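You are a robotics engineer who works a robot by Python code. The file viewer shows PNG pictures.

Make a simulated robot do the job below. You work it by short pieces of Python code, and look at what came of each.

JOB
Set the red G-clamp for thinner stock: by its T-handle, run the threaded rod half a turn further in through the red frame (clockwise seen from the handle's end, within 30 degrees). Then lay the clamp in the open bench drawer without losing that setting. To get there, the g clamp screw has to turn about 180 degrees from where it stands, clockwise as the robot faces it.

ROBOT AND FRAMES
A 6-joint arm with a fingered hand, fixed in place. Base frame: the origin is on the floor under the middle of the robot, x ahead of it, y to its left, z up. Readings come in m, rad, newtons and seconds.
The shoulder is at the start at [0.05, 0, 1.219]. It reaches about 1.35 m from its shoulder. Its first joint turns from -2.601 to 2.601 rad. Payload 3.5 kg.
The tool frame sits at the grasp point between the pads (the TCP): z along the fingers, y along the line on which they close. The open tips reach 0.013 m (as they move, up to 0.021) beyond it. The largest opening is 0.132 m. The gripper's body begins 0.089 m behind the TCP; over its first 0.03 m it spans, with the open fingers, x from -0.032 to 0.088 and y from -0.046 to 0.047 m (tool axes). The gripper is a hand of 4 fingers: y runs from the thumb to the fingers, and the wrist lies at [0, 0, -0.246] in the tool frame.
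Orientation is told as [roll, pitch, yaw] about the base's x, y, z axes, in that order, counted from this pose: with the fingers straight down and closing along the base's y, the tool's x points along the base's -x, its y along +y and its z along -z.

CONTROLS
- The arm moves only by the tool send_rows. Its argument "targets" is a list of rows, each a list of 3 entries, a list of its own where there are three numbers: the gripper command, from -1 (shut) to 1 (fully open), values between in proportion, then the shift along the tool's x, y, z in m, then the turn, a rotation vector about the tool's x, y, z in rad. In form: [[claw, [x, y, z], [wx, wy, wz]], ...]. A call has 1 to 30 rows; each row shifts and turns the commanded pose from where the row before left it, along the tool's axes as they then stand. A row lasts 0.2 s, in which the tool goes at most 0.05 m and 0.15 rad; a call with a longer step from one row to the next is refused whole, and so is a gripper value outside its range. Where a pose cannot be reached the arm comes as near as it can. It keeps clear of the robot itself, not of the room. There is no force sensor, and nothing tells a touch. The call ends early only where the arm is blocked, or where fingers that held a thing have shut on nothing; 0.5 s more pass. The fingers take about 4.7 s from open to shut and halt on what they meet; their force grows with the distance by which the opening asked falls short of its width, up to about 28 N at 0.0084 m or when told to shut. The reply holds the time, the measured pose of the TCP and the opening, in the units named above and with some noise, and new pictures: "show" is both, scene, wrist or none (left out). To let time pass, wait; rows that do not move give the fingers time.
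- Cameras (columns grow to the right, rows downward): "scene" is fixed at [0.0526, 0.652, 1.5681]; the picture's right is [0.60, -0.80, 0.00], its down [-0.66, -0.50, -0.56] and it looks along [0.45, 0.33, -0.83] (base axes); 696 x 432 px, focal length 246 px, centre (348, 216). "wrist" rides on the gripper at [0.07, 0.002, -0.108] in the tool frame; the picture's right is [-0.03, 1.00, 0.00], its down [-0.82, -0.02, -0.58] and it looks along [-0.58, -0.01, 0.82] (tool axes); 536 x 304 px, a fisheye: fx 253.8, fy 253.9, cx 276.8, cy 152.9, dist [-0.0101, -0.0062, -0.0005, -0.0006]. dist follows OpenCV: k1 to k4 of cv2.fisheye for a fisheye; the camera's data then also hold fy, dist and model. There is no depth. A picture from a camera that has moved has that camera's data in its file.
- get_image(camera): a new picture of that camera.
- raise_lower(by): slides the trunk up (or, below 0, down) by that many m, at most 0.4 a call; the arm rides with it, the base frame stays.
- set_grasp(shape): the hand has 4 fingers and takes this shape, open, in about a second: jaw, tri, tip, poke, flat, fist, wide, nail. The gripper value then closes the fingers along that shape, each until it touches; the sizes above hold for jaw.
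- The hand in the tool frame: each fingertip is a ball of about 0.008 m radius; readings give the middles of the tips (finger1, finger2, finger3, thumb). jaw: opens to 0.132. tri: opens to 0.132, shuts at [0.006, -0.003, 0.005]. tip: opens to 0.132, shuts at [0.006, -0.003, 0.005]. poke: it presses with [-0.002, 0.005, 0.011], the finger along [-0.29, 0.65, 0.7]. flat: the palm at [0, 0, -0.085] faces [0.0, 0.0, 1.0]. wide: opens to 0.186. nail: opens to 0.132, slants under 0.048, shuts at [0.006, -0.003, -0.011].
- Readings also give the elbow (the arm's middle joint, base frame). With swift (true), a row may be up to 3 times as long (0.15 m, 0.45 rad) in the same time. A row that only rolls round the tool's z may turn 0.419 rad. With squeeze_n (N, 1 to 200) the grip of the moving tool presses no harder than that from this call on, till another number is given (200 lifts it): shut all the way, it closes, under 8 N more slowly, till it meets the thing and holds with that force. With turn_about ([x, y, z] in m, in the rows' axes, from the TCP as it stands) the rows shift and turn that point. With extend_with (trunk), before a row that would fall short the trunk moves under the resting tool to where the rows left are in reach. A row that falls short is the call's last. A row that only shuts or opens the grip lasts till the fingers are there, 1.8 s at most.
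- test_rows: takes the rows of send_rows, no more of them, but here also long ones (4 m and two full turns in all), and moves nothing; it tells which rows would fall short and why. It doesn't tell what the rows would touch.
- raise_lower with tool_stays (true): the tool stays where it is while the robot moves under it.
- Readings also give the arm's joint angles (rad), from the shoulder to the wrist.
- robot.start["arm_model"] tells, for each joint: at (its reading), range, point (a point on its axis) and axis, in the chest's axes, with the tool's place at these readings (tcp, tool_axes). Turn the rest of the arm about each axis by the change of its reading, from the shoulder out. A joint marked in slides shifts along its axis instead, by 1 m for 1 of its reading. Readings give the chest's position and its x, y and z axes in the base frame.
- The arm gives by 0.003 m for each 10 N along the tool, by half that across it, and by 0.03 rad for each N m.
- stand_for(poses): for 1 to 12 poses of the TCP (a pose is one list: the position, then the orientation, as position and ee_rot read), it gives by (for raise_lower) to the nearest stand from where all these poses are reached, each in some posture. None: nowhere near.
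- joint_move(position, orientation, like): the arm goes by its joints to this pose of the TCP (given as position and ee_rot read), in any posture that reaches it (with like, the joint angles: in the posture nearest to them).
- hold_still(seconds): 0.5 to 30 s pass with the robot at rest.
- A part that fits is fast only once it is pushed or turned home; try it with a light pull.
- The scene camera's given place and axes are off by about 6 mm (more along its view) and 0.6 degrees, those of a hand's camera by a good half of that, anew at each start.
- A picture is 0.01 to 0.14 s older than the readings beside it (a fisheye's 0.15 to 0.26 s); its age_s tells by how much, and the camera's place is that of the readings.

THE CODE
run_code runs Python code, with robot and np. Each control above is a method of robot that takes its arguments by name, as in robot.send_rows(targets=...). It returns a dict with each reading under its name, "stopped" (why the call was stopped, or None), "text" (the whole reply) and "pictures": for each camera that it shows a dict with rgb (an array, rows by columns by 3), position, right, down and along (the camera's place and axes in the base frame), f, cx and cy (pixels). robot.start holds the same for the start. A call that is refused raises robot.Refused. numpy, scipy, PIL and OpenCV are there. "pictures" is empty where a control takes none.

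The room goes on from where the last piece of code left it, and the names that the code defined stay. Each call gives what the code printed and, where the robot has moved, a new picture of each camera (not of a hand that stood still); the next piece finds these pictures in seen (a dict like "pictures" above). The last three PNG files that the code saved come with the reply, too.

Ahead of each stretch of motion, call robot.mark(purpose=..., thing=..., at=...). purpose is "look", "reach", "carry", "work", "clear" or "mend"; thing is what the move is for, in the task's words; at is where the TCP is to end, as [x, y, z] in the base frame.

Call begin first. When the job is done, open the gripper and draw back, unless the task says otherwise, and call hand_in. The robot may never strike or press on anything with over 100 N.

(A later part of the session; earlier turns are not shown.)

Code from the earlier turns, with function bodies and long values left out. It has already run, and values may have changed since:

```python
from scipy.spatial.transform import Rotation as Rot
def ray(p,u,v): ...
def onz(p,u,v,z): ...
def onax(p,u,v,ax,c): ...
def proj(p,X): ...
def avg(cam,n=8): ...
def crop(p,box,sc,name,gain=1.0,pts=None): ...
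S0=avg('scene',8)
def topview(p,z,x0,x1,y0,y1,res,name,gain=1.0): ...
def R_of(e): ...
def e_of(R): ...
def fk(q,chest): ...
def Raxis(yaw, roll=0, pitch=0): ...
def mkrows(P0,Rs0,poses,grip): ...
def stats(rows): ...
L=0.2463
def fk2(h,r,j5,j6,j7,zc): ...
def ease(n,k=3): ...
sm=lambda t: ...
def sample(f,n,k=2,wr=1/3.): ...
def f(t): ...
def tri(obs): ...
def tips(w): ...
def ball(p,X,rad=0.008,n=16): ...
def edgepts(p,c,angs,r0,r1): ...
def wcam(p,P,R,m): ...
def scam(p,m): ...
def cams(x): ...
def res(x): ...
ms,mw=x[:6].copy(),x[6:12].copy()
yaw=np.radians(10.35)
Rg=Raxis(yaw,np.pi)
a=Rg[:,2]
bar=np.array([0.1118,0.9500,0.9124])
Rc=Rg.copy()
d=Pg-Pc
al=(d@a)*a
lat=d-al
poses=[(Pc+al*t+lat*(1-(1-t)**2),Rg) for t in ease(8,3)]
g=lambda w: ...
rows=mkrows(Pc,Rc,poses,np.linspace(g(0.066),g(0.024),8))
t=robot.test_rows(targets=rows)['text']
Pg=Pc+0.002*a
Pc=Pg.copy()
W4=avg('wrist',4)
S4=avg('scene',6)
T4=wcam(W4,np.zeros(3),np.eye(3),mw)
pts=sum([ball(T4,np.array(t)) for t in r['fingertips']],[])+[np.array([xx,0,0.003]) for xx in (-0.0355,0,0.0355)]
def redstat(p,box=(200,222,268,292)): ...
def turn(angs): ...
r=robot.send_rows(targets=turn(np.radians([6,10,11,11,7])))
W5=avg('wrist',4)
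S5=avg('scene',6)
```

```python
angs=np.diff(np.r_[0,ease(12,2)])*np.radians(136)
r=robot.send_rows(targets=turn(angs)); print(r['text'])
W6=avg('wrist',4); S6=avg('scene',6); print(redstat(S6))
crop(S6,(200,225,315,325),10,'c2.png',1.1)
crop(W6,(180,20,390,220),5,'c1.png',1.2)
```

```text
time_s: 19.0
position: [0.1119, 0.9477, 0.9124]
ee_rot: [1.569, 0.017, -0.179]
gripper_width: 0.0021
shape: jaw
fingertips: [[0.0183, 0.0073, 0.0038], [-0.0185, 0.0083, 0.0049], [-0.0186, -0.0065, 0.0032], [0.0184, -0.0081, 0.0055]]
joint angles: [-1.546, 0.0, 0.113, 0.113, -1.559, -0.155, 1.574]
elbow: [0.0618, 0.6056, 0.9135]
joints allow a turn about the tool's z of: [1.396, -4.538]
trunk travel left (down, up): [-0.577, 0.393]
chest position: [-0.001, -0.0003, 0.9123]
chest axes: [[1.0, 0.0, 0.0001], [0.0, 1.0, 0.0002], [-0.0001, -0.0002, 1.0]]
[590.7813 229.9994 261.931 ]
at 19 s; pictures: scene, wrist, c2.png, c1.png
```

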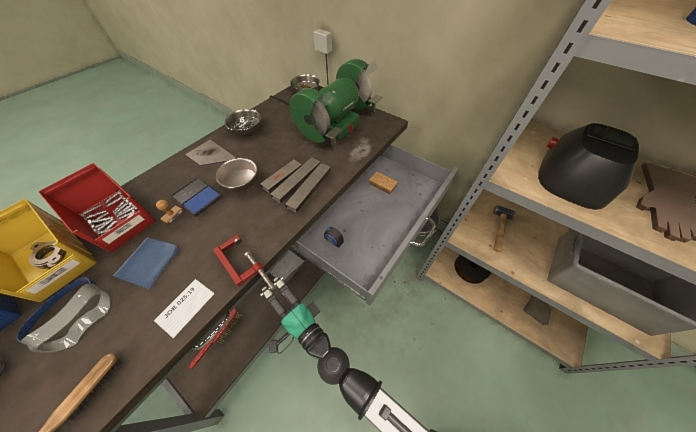

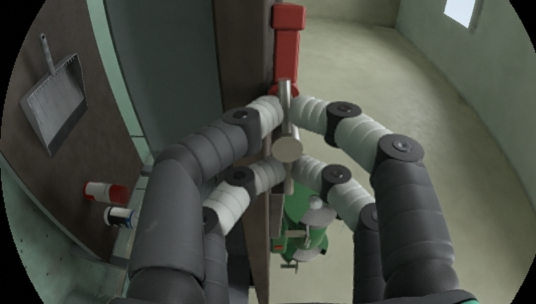

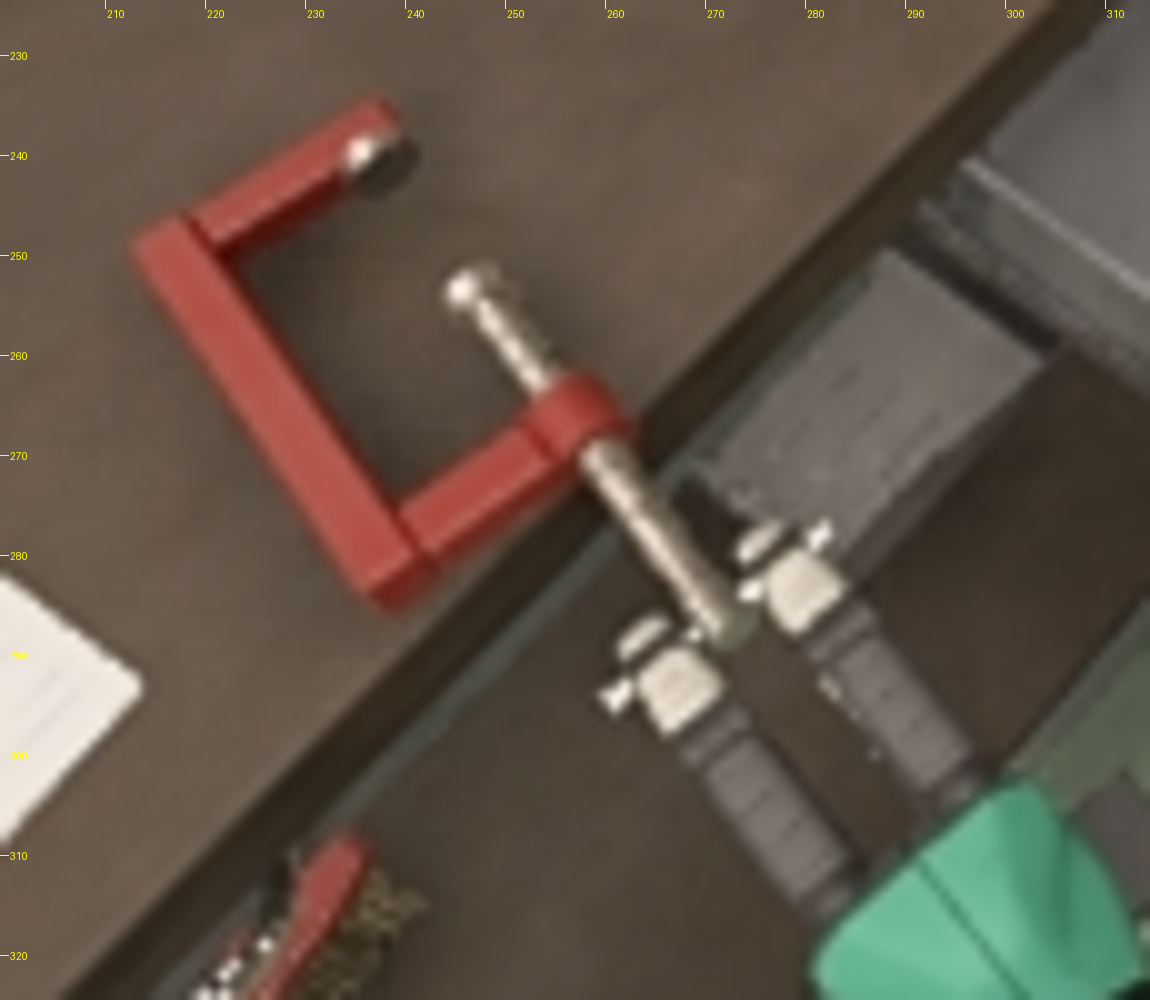

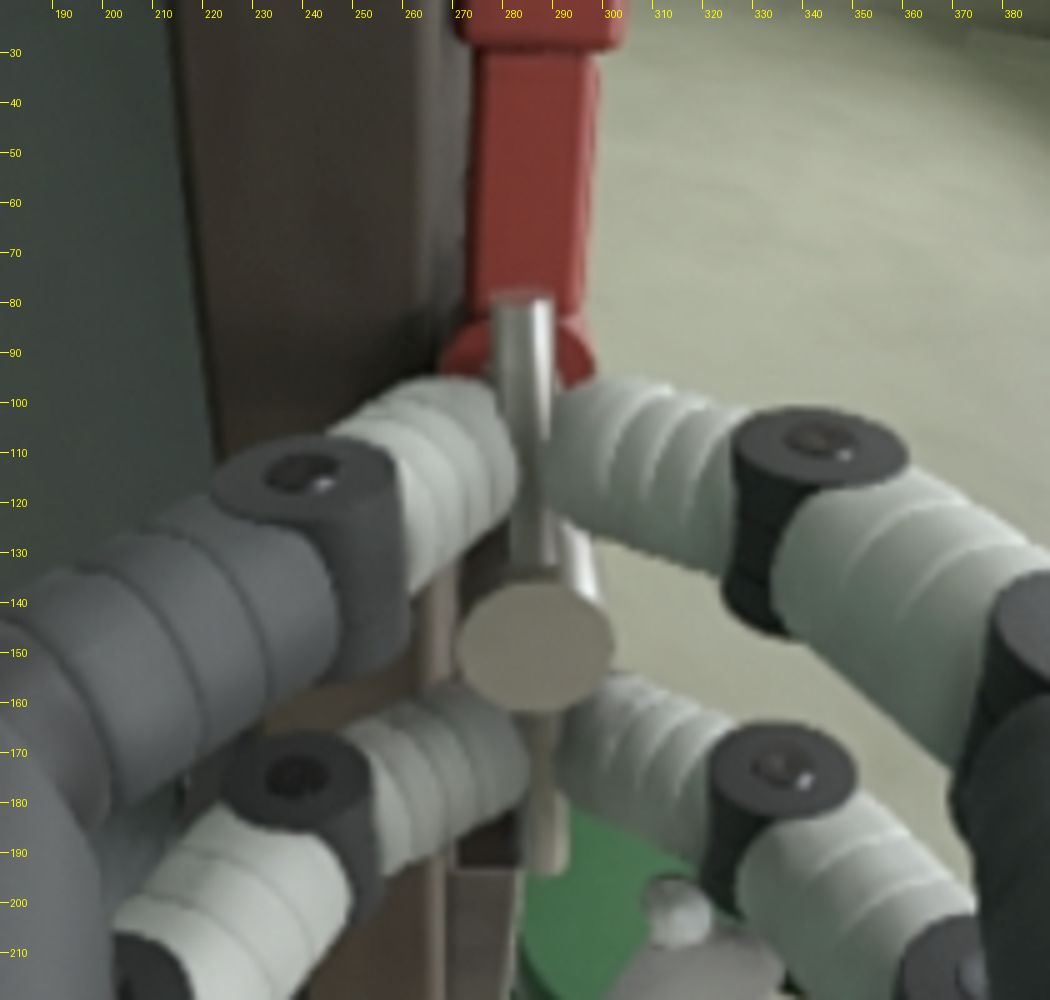

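```python
Pc=Pc+0.001*a; Rc=Rg@Rot.from_rotvec([0,0,np.radians(181)]).as_matrix()
robot.mark(purpose='clear',thing='T-handle of the red G-clamp',at=(Pc-0.03*a).tolist())
rows=[[g(0.035),[0,0,0],[0,0,0]]]+[[g(w),[0,0,-d],[0,0,0]] for w,d in ((0.05,0.005),(0.07,0.01),(0.09,0.01),(0.11,0.005))]
r=robot.send_rows(targets=rows); print(r['text']); Pc=Pc-0.03*a
W7=avg('wrist',4); S7=avg('scene',6); print(redstat(S7))
crop(S7,(200,225,315,325),10,'c2.png',1.1)
crop(W7,(200,0,370,190),5,'c1.png',1.2)
O=np.array([0.0588,1.0270,0.912]); yc=np.radians(10.6)
uu=np.array([np.cos(yc),-np.sin(yc),0]); vv=np.array([np.sin(yc),np.cos(yc),0])
G=O+0.029*uu+0.0685*vv; print(G)
if r['stopped'] is None and np.abs(redstat(S7)-redstat(S6))[1:].max()<1:
    robot.mark(purpose='reach',thing='red frame of the G-clamp',at=[G[0],G[1],0.90])
    r=robot.set_grasp(shape='wide'); print(r['text'])
    r=robot.raise_lower(by=0.298); print(r['text'])
    W8=avg('wrist',4); r8=r; crop(W8,(0,0,536,304),2,'c3.png',1.2)
```

```text
time_s: 21.5
position: [0.1061, 0.9184, 0.9115]
ee_rot: [1.569, 0.015, -0.179]
gripper_width: 0.1005
shape: jaw
fingertips: [[0.0174, 0.0615, 0.0057], [-0.0179, 0.0621, 0.006], [-0.0181, -0.0611, 0.0058], [0.0177, -0.0623, 0.0057]]
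joint angles: [-1.552, 0.0, 0.098, 0.098, -1.559, -0.161, 1.574]
elbow: [0.0636, 0.5761, 0.9109]
joints allow a turn about the tool's z of: [1.396, -4.538]
trunk travel left (down, up): [-0.577, 0.393]
chest position: [-0.0009, -0.0002, 0.9123]
chest axes: [[1.0, 0.0, 0.0], [0.0, 1.0, 0.0], [0.0, 0.0, 1.0]]
[590.4047 229.8112 261.9612]
[0.0999 1.089  0.912 ]
time_s: 22.6
position: [0.1061, 0.9185, 0.9115]
ee_rot: [1.569, 0.015, -0.179]
gripper_width: 0.1855
shape: wide
fingertips: [[0.0182, 0.1031, -0.0127], [-0.0176, 0.1022, -0.0116], [-0.0176, -0.102, -0.0119], [0.018, -0.0998, -0.0142]]
joint angles: [-1.552, 0.0, 0.098, 0.098, -1.559, -0.161, 1.573]
elbow: [0.0636, 0.5761, 0.9109]
trunk travel left (down, up): [-0.577, 0.393]
chest position: [-0.0009, -0.0002, 0.9123]
chest axes: [[1.0, 0.0, 0.0], [0.0, 1.0, 0.0], [0.0, 0.0, 1.0]]
time_s: 26.3
position: [0.107, 0.9186, 1.2108]
ee_rot: [1.57, 0.015, -0.179]
gripper_width: 0.1855
shape: wide
fingertips: [[0.0182, 0.1031, -0.0127], [-0.0186, 0.1033, -0.0126], [-0.0184, -0.1019, -0.0127], [0.0179, -0.1006, -0.0142]]
joint angles: [-1.552, 0.0, 0.098, 0.098, -1.566, -0.161, 1.58]
elbow: [0.0621, 0.5766, 1.2132]
trunk travel left (down, up): [-0.875, 0.095]
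chest position: [-0.0004, -0.0001, 1.2109]
chest axes: [[1.0, 0.0, 0.0], [0.0, 1.0, 0.0001], [0.0, -0.0001, 1.0]]
at 26 s; pictures: scene, wrist, c2.png, c1.png, c3.png
```

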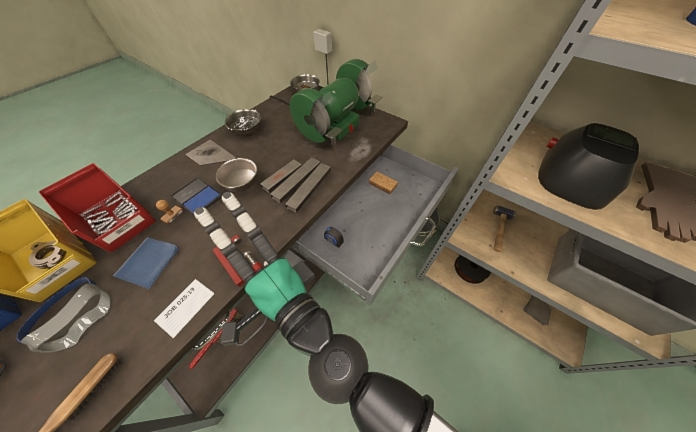

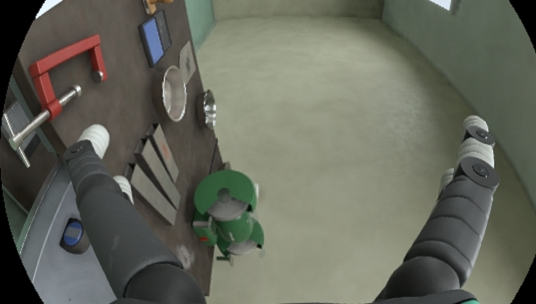

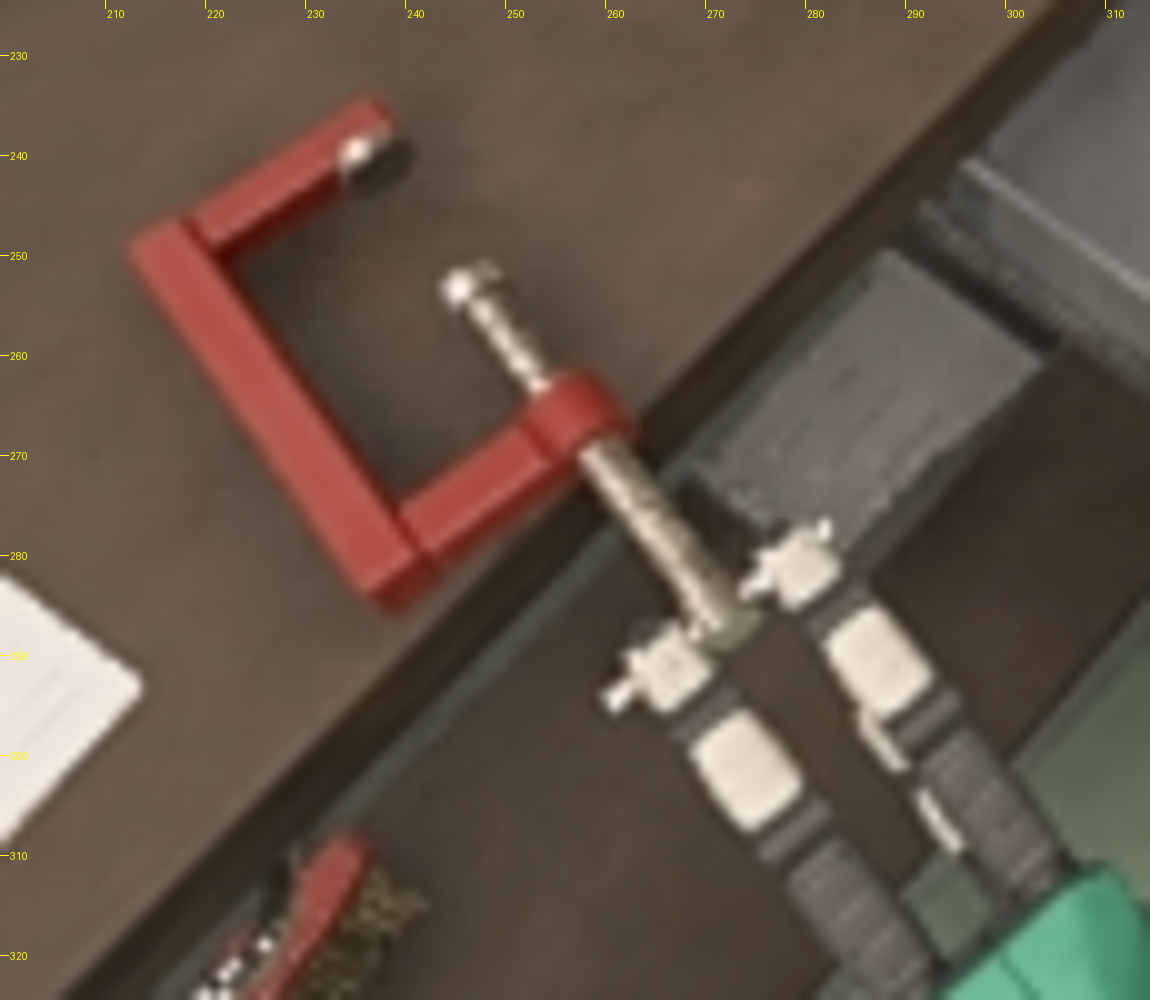

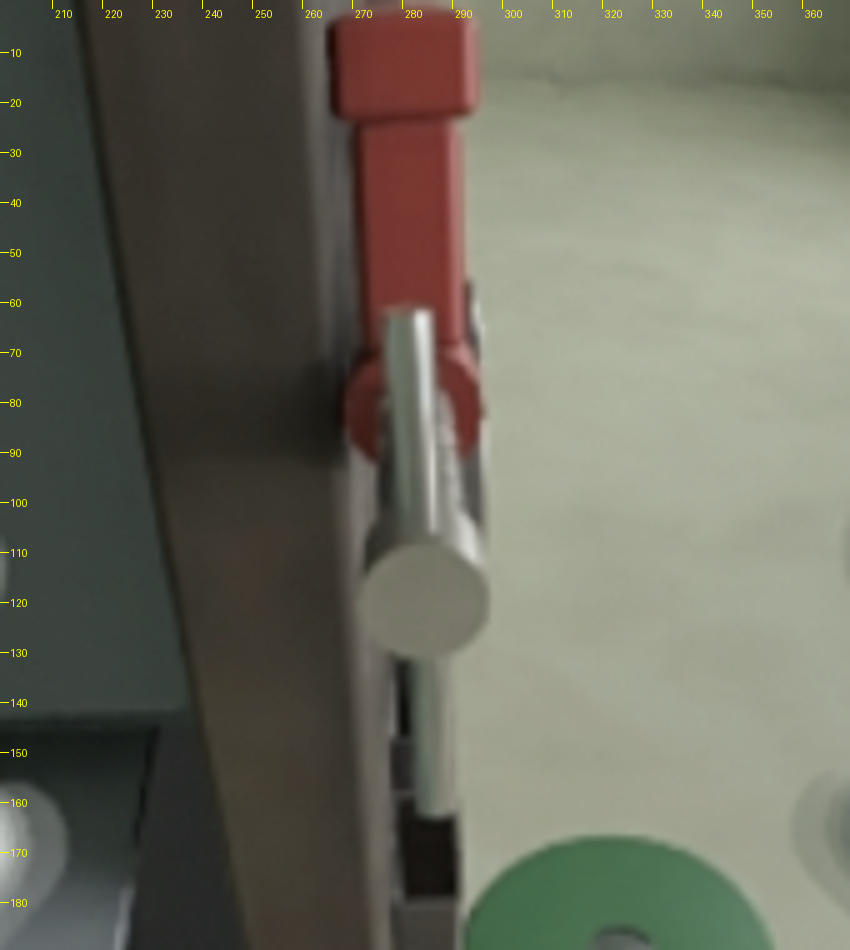

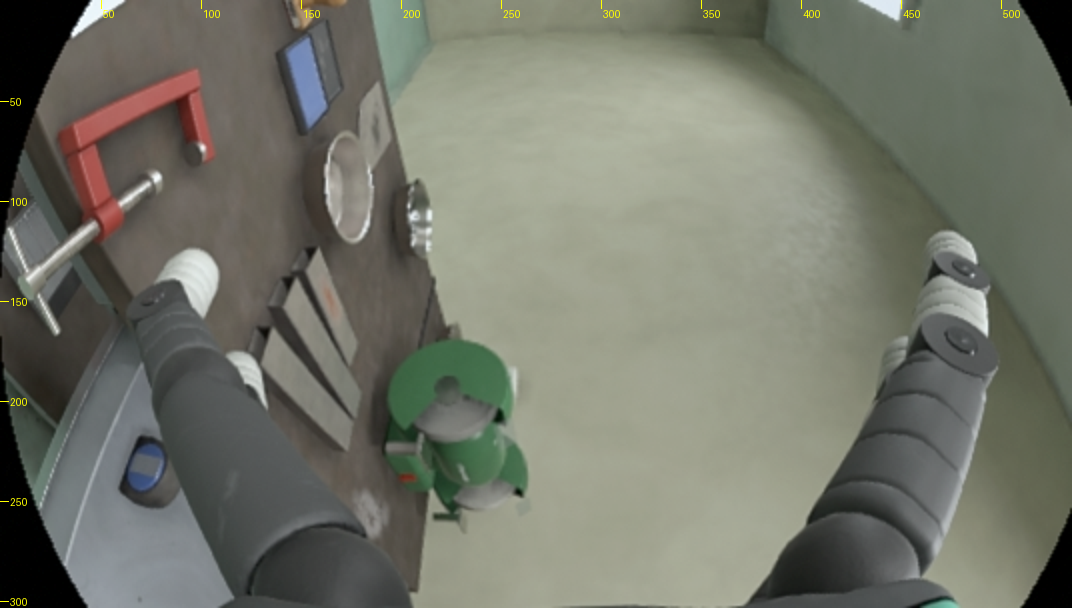

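```python
Pc=np.array([Pc[0],Pc[1],1.2106]); zc=1.2106
Wa=Pc-L*Rc[:,2]; Wb=np.array([G[0],G[1],zc])
gw=lambda w:w/0.093-1
def f(t):
    R=Raxis(yaw+(yc-yaw)*t,np.radians(1)*(1-t),np.pi/2*t); W=Wa+(Wb-Wa)*t
    return W+L*R[:,2],R
w=np.r_[0.25,0.35,0.5,0.75,np.ones(11),0.67,0.33]; ts=np.cumsum(w)/w.sum()
poses=[f(t) for t in ts]
rows=mkrows(Pc,Rc,poses,np.r_[np.ones(12),np.linspace(1,gw(0.162),6)[1:]]); print(stats(rows))
print(min((P+R@np.array([0,-0.102,-0.012]))[2] for P,R in poses))
t=robot.test_rows(targets=rows)['text']; print(t)
if t.startswith('every'):
    r=robot.send_rows(targets=rows); print(r['text']); Pc,Rc=poses[-1]; print(Pc,e_of(Rc))
    W9=wcam(avg('wrist',6),Pc,Rc,mw); r9=r
    def C(u,v,z): return O+u*uu+v*vv+np.array([0,0,z-0.912])
    pts=[C(0,0,.922),C(0.016,0,.922),C(0,.137,.922),C(.016,.137,.922),C(.067,-.0704,.912),C(.067,.119,.912),C(.067-.0355,-.066,.912),C(.067+.0355,-.066,.912)]
    pts+=sum([ball(W9,Pc+Rc@np.array(t)) for t in r['fingertips']],[])
    crop(W9,(60,20,490,220),3,'c1.png',1.2,pts)
```

```text
(17, np.float64(0.035163164121850915), np.float64(0.11342140510870513))
0.9552978775228673
every row is in reach
fingertips at the last pose, as now bent (base frame): [[0.101, 1.194, 0.977], [0.136, 1.187, 0.977], [0.099, 0.986, 0.977], [0.064, 0.993, 0.978]]
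time_s: 30.1
position: [0.1008, 1.09, 0.964]
ee_rot: [-0.001, 0.002, -0.183]
gripper_width: 0.1659
shape: wide
fingertips: [[0.0175, 0.0848, -0.0031], [-0.0175, 0.0857, -0.003], [-0.0182, -0.0861, -0.0027], [0.0176, -0.0886, -0.0052]]
joint angles: [-1.524, 0.0, 0.305, 0.305, 0.002, -1.571, 0.134]
elbow: [0.0954, 0.988, 1.2094]
joints allow a turn about the tool's z of: [2.793, -3.142]
trunk travel left (down, up): [-0.875, 0.095]
chest position: [-0.0, 0.0, 1.21]
chest axes: [[1.0, 0.0, 0.0], [0.0, 1.0, 0.0002], [0.0, -0.0002, 1.0]]
[0.0999 1.089  0.9643] [ 0.     0.    -0.185]
at 30 s; pictures: scene, wrist, c1.png
```

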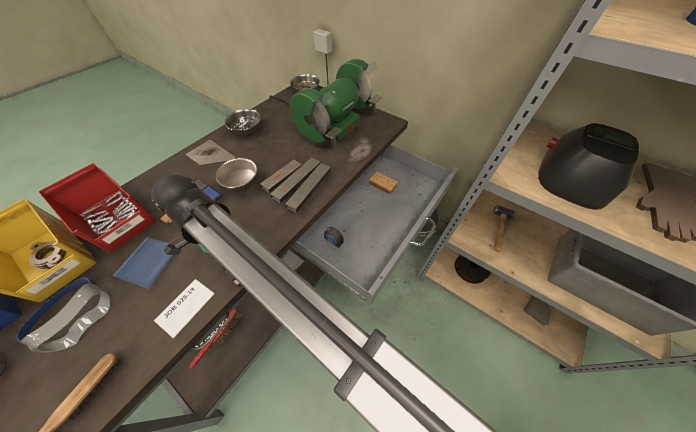

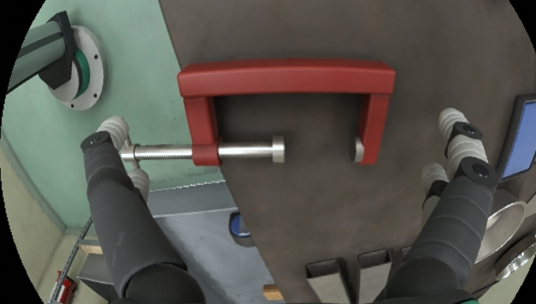

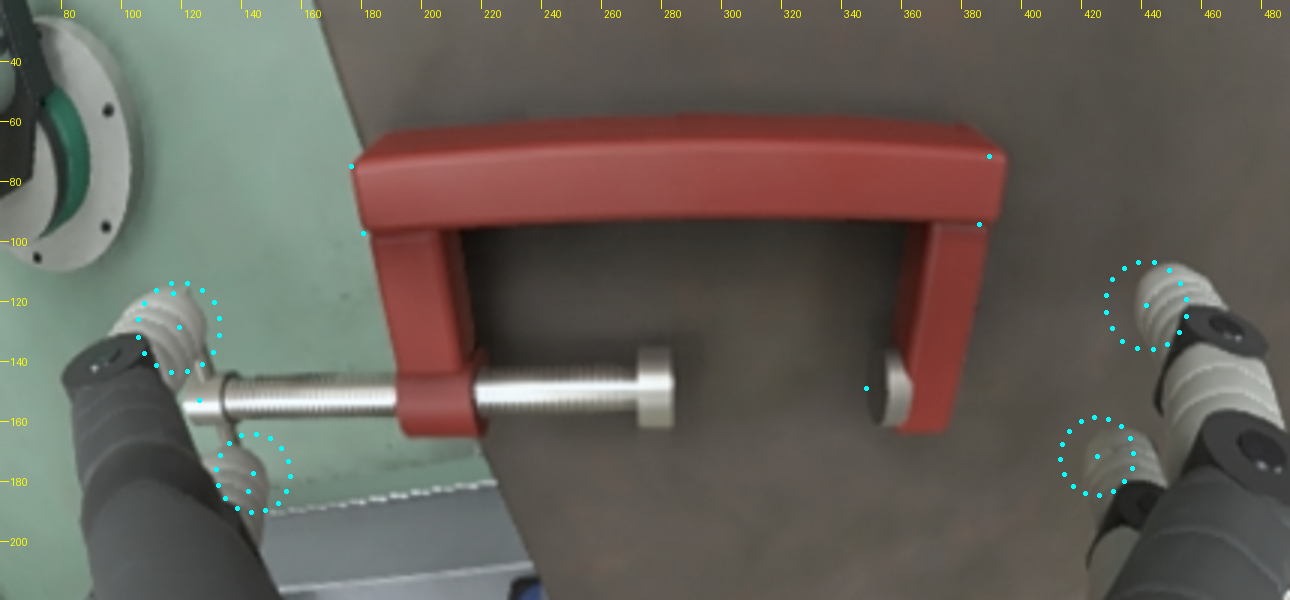

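```python
for n,uv,z in (('no',(177.5,74.5),.922),('ni',(182,96.5),.922),('fo',(394.5,71.5),.922),('fi',(392,93),.922),('narm0',(183.5,99),.9205),('narm1',(191.5,143),.9205),('farm0',(389,95),.9205),('farm1',(375.5,163),.9205),('boss',(192,152),.923),('pad',(284,148.5),.912)):
    X=onz(W9,*uv,z); print(n,Rc.T@(X-Pc))
SC=scam(S0,ms)
W8c=wcam(W8,np.array([0.1064,0.9185,1.2106]),Raxis(yaw,np.radians(0.9)),mw)
crop(W9,(130,170,310,304),7,'c1.png',1.3)
crop(W8c,(0,140,150,304),7,'c2.png',1.3)
crop(S0,(285,160,405,260),10,'c3.png',1.3)
```

```text
no [ 0.0292 -0.0678  0.0423]
ni [ 0.0136 -0.0675  0.0423]
fo [0.0295 0.0722 0.0423]
fi [0.0141 0.073  0.0423]
narm0 [ 0.0111 -0.0674  0.0438]
narm1 [-0.0243 -0.0685  0.0438]
farm0 [0.0119 0.0717 0.0438]
farm1 [-0.0461  0.0726  0.0438]
boss [-0.0307 -0.0688  0.0413]
pad [-0.0366 -0.0002  0.0523]
at 30 s; pictures: c1.png, c2.png, c3.png
```

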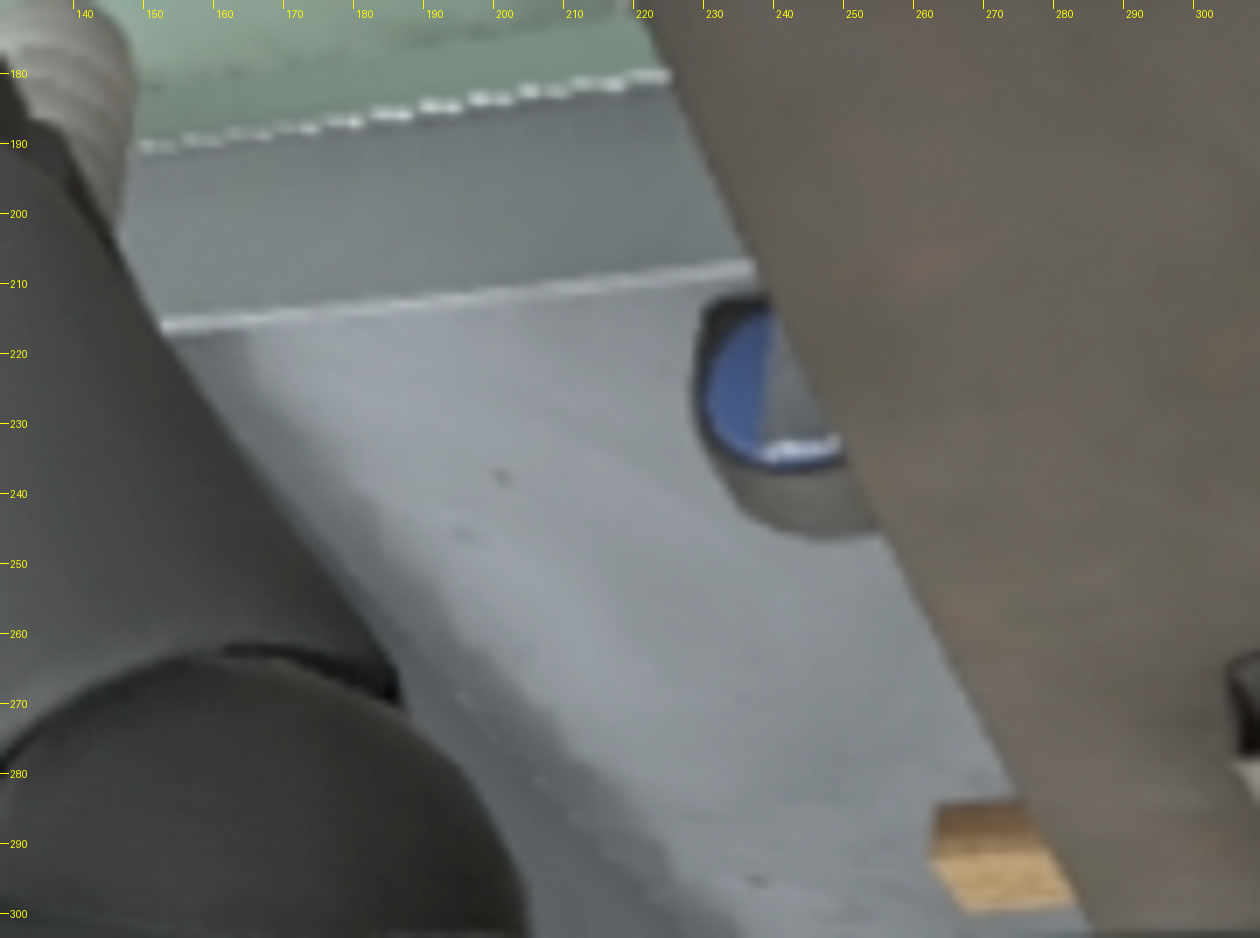

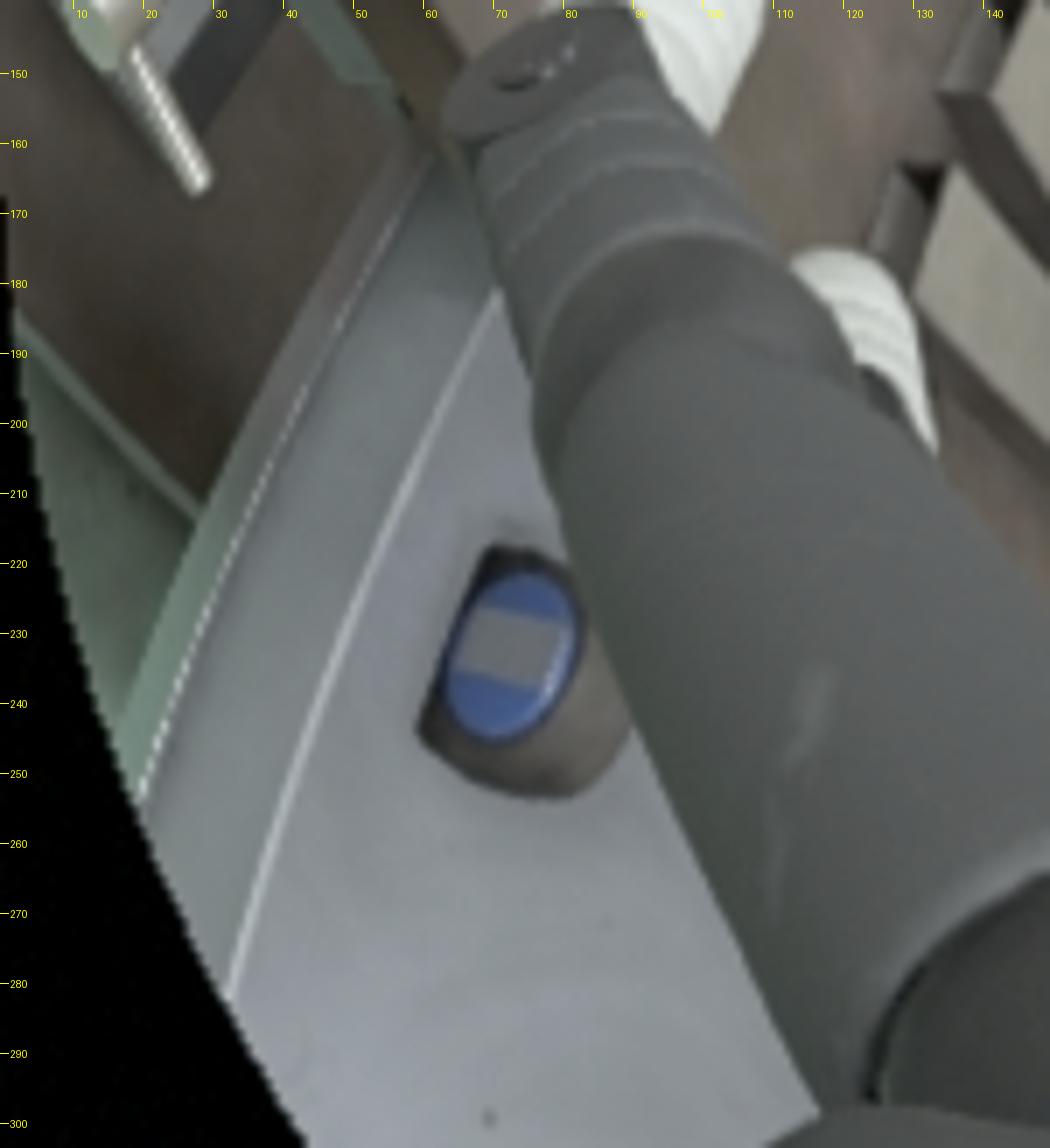

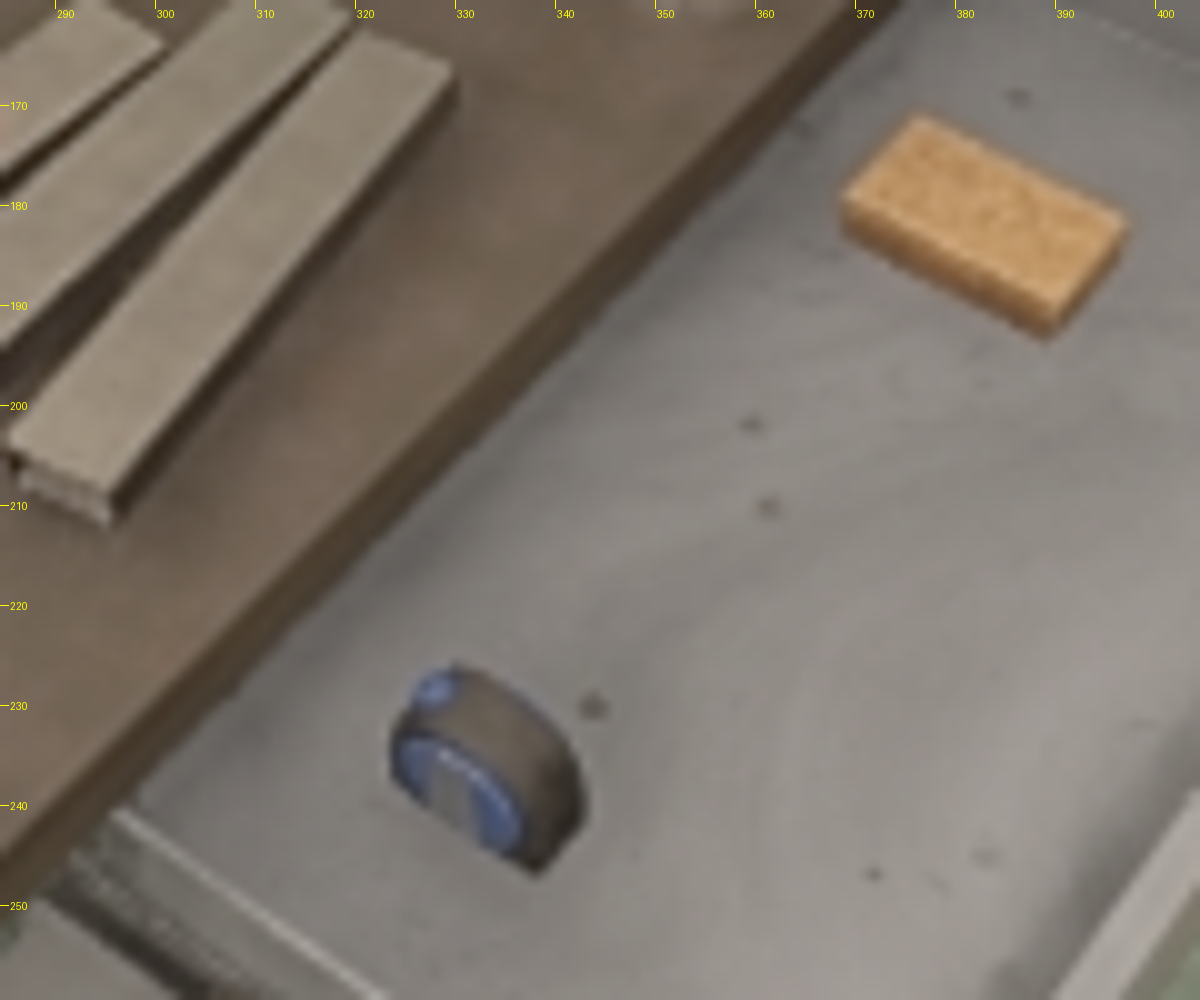

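```python
print(tri([(SC,(371.8,246.9)),(W9,(201.2,237.6))]))
print(tri([(SC,(420,193.8)),(W9,(237.8,295.3))]))
print(tri([(SC,(389,193.6)),(W9,(263,284.5))]))
print(tri([(SC,(338,247.3)),(W8c,(58.7,244.3))]))
robot.mark(purpose='reach',thing='red frame of the G-clamp',at=[0.101,1.091,0.9145])
r=robot.raise_lower(by=-0.0495); print(r['text']); Pc=Pc+[0,0,-0.0495]
if r['stopped'] is None:
    r=robot.send_rows(targets=[[gw(0.156),[-0.001,0.002,0],[0,0,0]],[-1,[0,0,0],[0,0,0]]],squeeze_n=24); print(r['text'])
    Pc=Pc+Rc@np.array([-0.001,0.002,0])
W10=wcam(avg('wrist',6),Pc,Rc,mw)
crop(W10,(90,40,470,240),3,'c1.png',1.2,sum([ball(W10,Pc+Rc@np.array(t)) for t in r['fingertips']],[]))
```

```text
(array([0.4497, 0.8346, 0.7449]), [array([-0. , -0.1]), array([-0.1, -0.1])])
(array([0.7878, 0.8081, 0.7433]), [array([-0.1, -0.2]), array([-0.2, -0.2])])
(array([0.7071, 0.915 , 0.7458]), [array([-0., -0.]), array([-0., -0.])])
(array([0.3692, 0.9331, 0.7598]), [array([-0.5, -0.7]), array([-1.,  1.])])
time_s: 31.0
position: [0.1006, 1.0891, 0.9122]
ee_rot: [0.0, 0.001, -0.183]
gripper_width: 0.1628
shape: wide
fingertips: [[0.0182, 0.0879, -0.0037], [-0.0183, 0.0886, -0.0055], [-0.0189, -0.0892, -0.0048], [0.0179, -0.0889, -0.0038]]
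joint angles: [-1.524, 0.0, 0.305, 0.305, 0.0, -1.569, 0.134]
elbow: [0.0977, 0.9877, 1.16]
trunk travel left (down, up): [-0.825, 0.145]
chest position: [0.0005, 0.0001, 1.1587]
chest axes: [[1.0, 0.0, 0.0], [0.0, 1.0, -0.0002], [0.0, 0.0002, 1.0]]
time_s: 32.9
position: [0.101, 1.0925, 0.9142]
ee_rot: [0.004, 0.0, -0.181]
gripper_width: 0.1402
shape: wide
fingertips: [[0.0182, 0.0768, 0.0031], [-0.0169, 0.0769, 0.0028], [-0.0189, -0.0766, 0.0029], [0.0173, -0.0767, 0.0035]]
joint angles: [-1.524, 0.0, 0.305, 0.305, 0.0, -1.567, 0.134]
elbow: [0.0958, 0.9899, 1.1645]
joints allow a turn about the tool's z of: [2.793, -3.142]
trunk travel left (down, up): [-0.825, 0.145]
chest position: [-0.0002, -0.0, 1.1601]
chest axes: [[1.0, 0.0, 0.0], [0.0, 1.0, 0.0004], [0.0, -0.0004, 1.0]]
at 33 s; pictures: scene, wrist, c1.png
```

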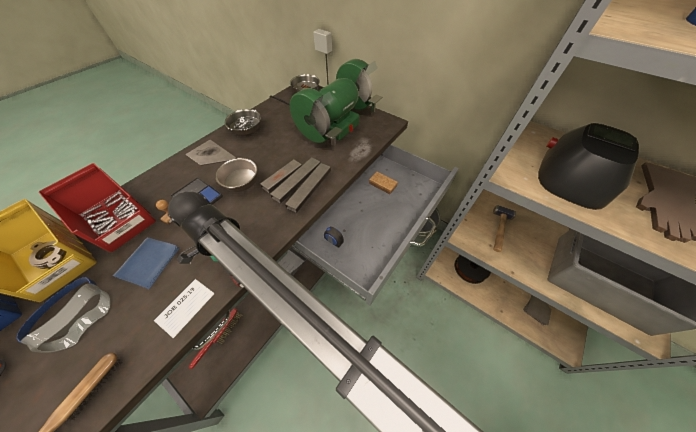

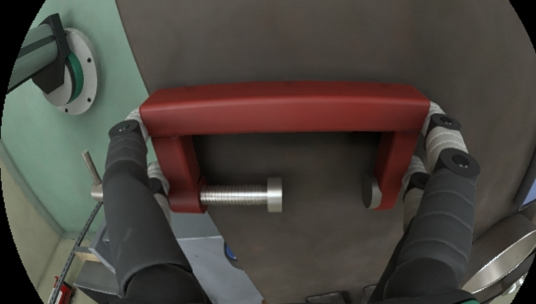

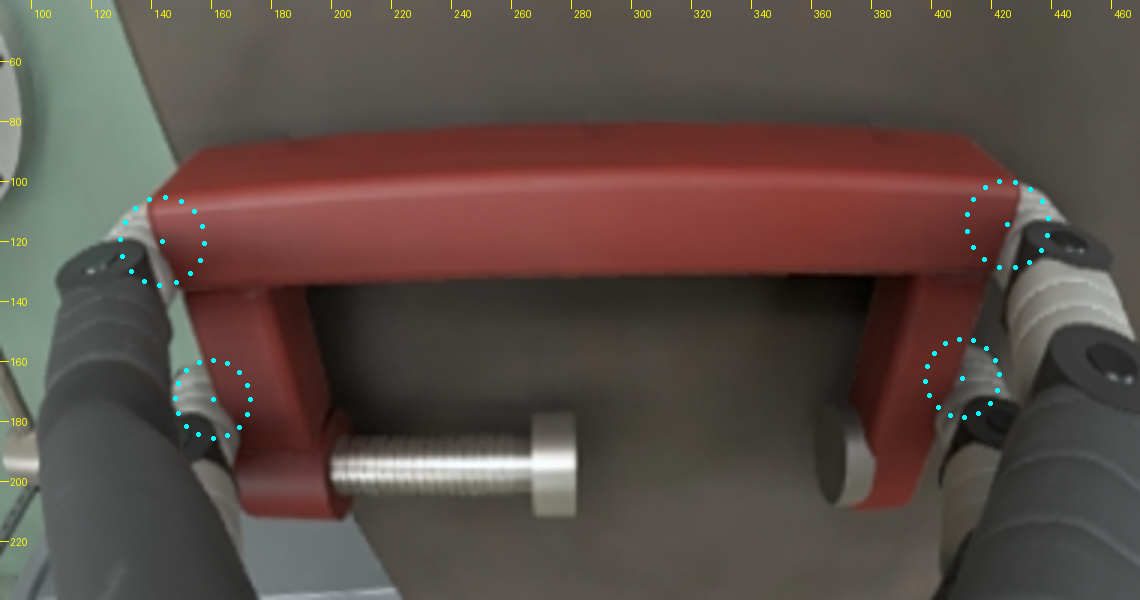

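```python
Gd=np.array([0.575,0.865,0.759])
robot.mark(purpose='carry',thing='red G-clamp',at=Gd.tolist())
r=robot.raise_lower(by=0.05); print(r['text']); Pc=Pc+[0,0,0.05]
W11=wcam(avg('wrist',6),Pc,Rc,mw)
crop(W11,(60,40,470,240),3,'c1.png',1.2)
crop(W10,(60,40,470,240),3,'c2.png',1.2)
topview(SC,0.745,0.25,1.0,0.68,1.15,0.0007,'c3.png',1.2)
X=onz(SC,410,169.5,0.745); print('right wall foot',X)
print('right wall top',onax(SC,420,157.5,0,X[0]),onax(SC,450,170.5,0,X[0]))
for z in (0.83,0.85): print('front inner top',onz(SC,367,290,z),onz(SC,453,167,z))
print('bench edge',onz(SC,300,229.5,0.901),onz(SC,407,122,0.901))
```

```text
time_s: 34.1
position: [0.1018, 1.0921, 0.9638]
ee_rot: [0.004, 0.002, -0.181]
gripper_width: 0.1354
shape: wide
fingertips: [[0.0182, 0.0768, 0.0031], [-0.0169, 0.0769, 0.0028], [-0.0189, -0.0766, 0.0029], [0.0173, -0.0767, 0.0035]]
joint angles: [-1.524, 0.0, 0.305, 0.305, 0.002, -1.566, 0.134]
elbow: [0.0992, 0.99, 1.212]
trunk travel left (down, up): [-0.875, 0.095]
chest position: [-0.0003, 0.0007, 1.212]
chest axes: [[1.0, 0.0, 0.0], [0.0, 1.0, -0.0004], [0.0, 0.0004, 1.0]]
right wall foot [0.8891 0.9112 0.745 ]
right wall top [0.8891 0.8831 0.8332] [0.8891 0.7475 0.8358]
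front inner top [0.2794 0.748  0.83  ] [0.9222 0.7463 0.83  ]
front inner top [0.2735 0.7454 0.85  ] [0.8988 0.7438 0.85  ]
bench edge [0.2926 1.0166 0.901 ] [0.9834 1.0126 0.901 ]
at 34 s; pictures: scene, wrist, c1.png, c2.png, c3.png
```

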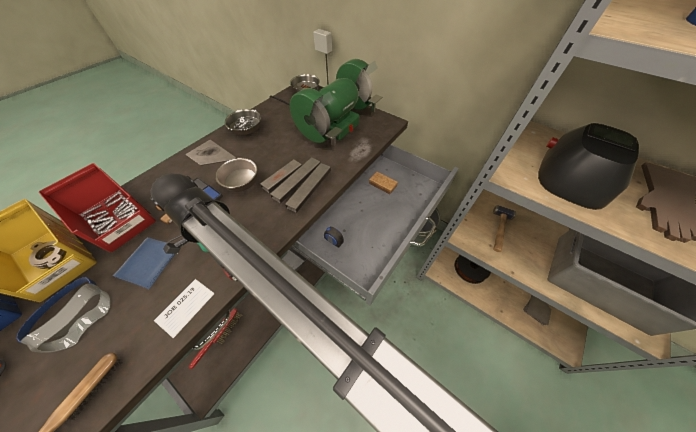

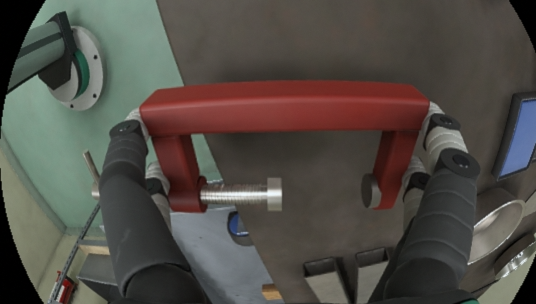

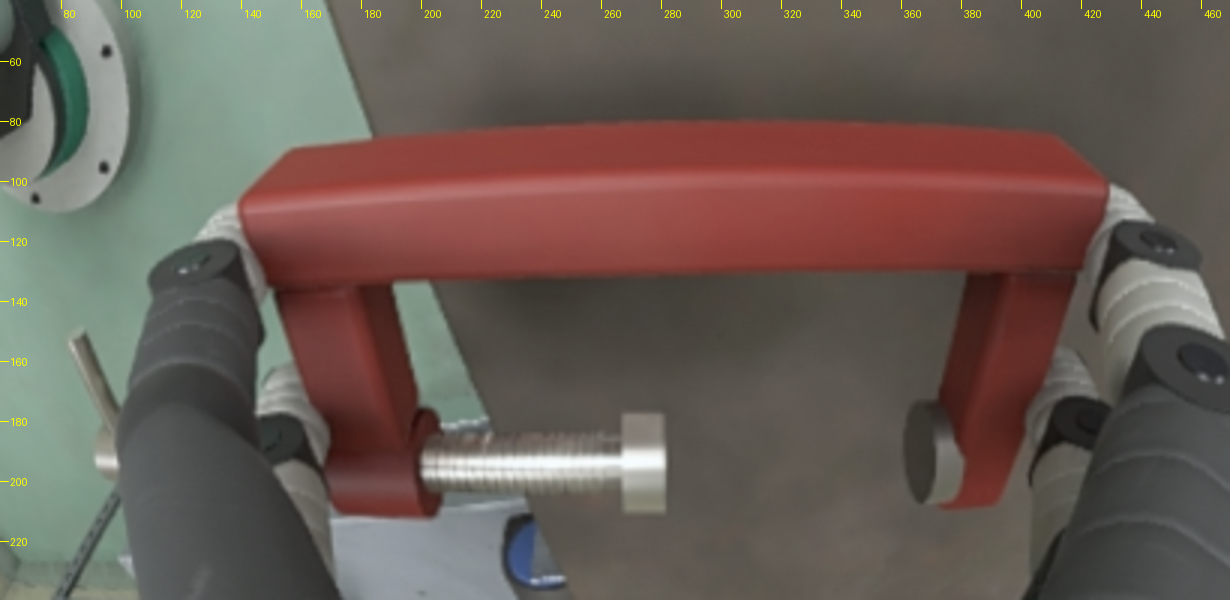

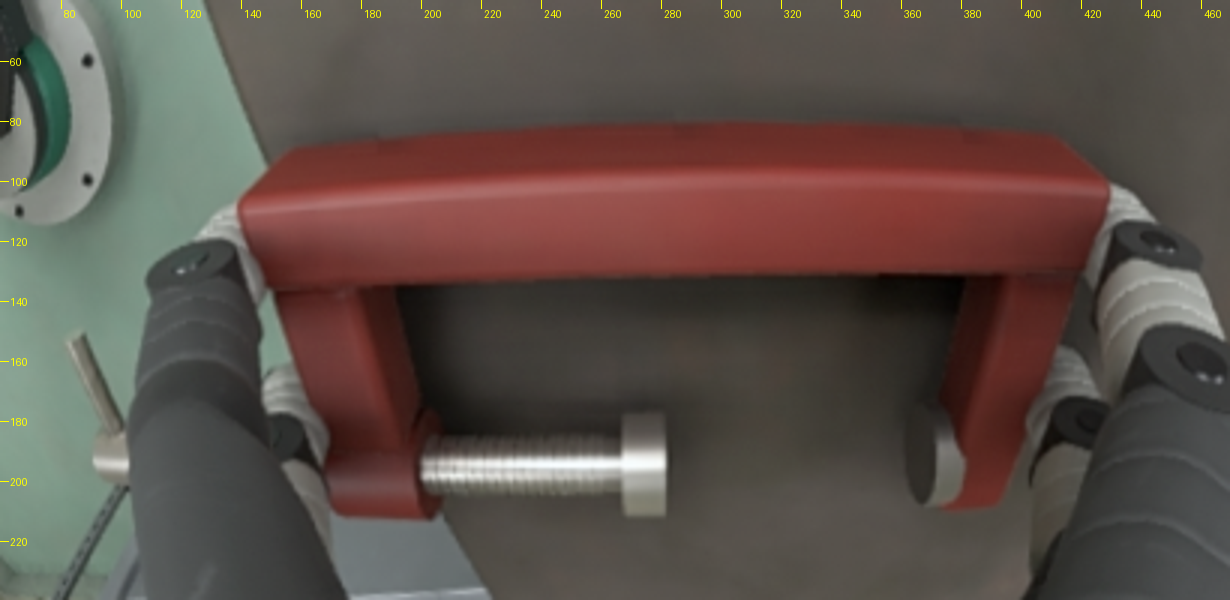

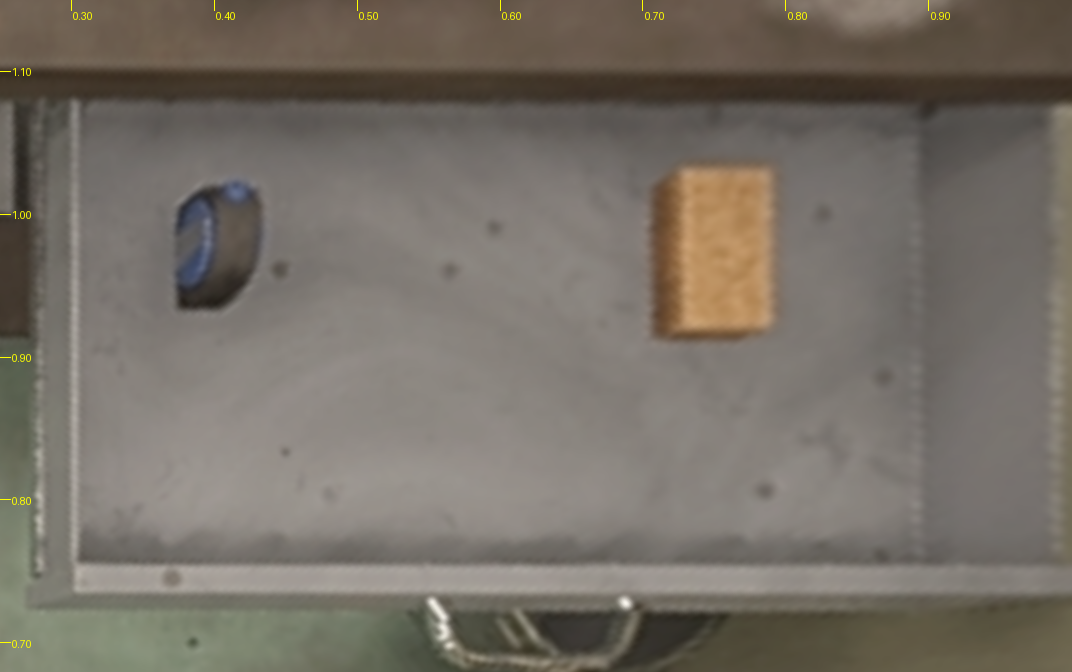

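```python
Gd=np.array([0.55,0.860,0.759]); robot.mark(purpose='carry',thing='red G-clamp',at=Gd.tolist())
Pb=np.array([Gd[0],Gd[1],Pc[2]])
poses=[(Pc+(Pb-Pc)*t,Raxis(yc+(np.pi/2-yc)*t,0,np.pi/2)) for t in ease(18,3)]
rows=mkrows(Pc,Rc,poses,-1); print(stats(rows))
t=robot.test_rows(targets=rows)['text']; print(t)
if t.startswith('every'):
    r=robot.send_rows(targets=rows); print(r['text']); Pc,Rc=poses[-1]; r12=r
    W12=wcam(avg('wrist',6),np.array(r['position']),R_of(r['ee_rot']),mw); S12=scam(avg('scene',6),ms)
    crop(W12,(0,0,536,304),2,'c1.png',1.2,[onz(SC,*q,0.745) for q in ((371.8,246.9),(420,193.8),(389,193.6),(343.8,230.2),(361.3,210.1),(359.6,201.9),(383,245))])
    crop(S12,(270,100,480,320),4,'c2.png',1.2)
```

```text
(18, np.float64(0.03364053653560728), np.float64(0.0923860950722333))
every row is in reach
fingertips at the last pose, as now bent (base frame): [[0.628, 0.881, 0.961], [0.628, 0.845, 0.961], [0.474, 0.844, 0.961], [0.474, 0.88, 0.961]]
time_s: 38.2
position: [0.5512, 0.8627, 0.9652]
ee_rot: [0.005, -0.001, -1.564]
gripper_width: 0.1354
shape: wide
fingertips: [[0.0182, 0.0768, 0.0031], [-0.0169, 0.0769, 0.0028], [-0.0189, -0.0766, 0.0029], [0.0173, -0.0767, 0.0035]]
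joint angles: [-1.045, 0.0, 0.258, 0.258, -0.005, -1.571, 1.04]
elbow: [0.5009, 0.7755, 1.212]
joints allow a turn about the tool's z of: [1.92, -4.014]
trunk travel left (down, up): [-0.875, 0.095]
chest position: [-0.0, 0.0007, 1.2118]
chest axes: [[1.0, 0.0, -0.0002], [0.0, 1.0, -0.0004], [0.0002, 0.0004, 1.0]]
at 38 s; pictures: scene, wrist, c1.png, c2.png
```

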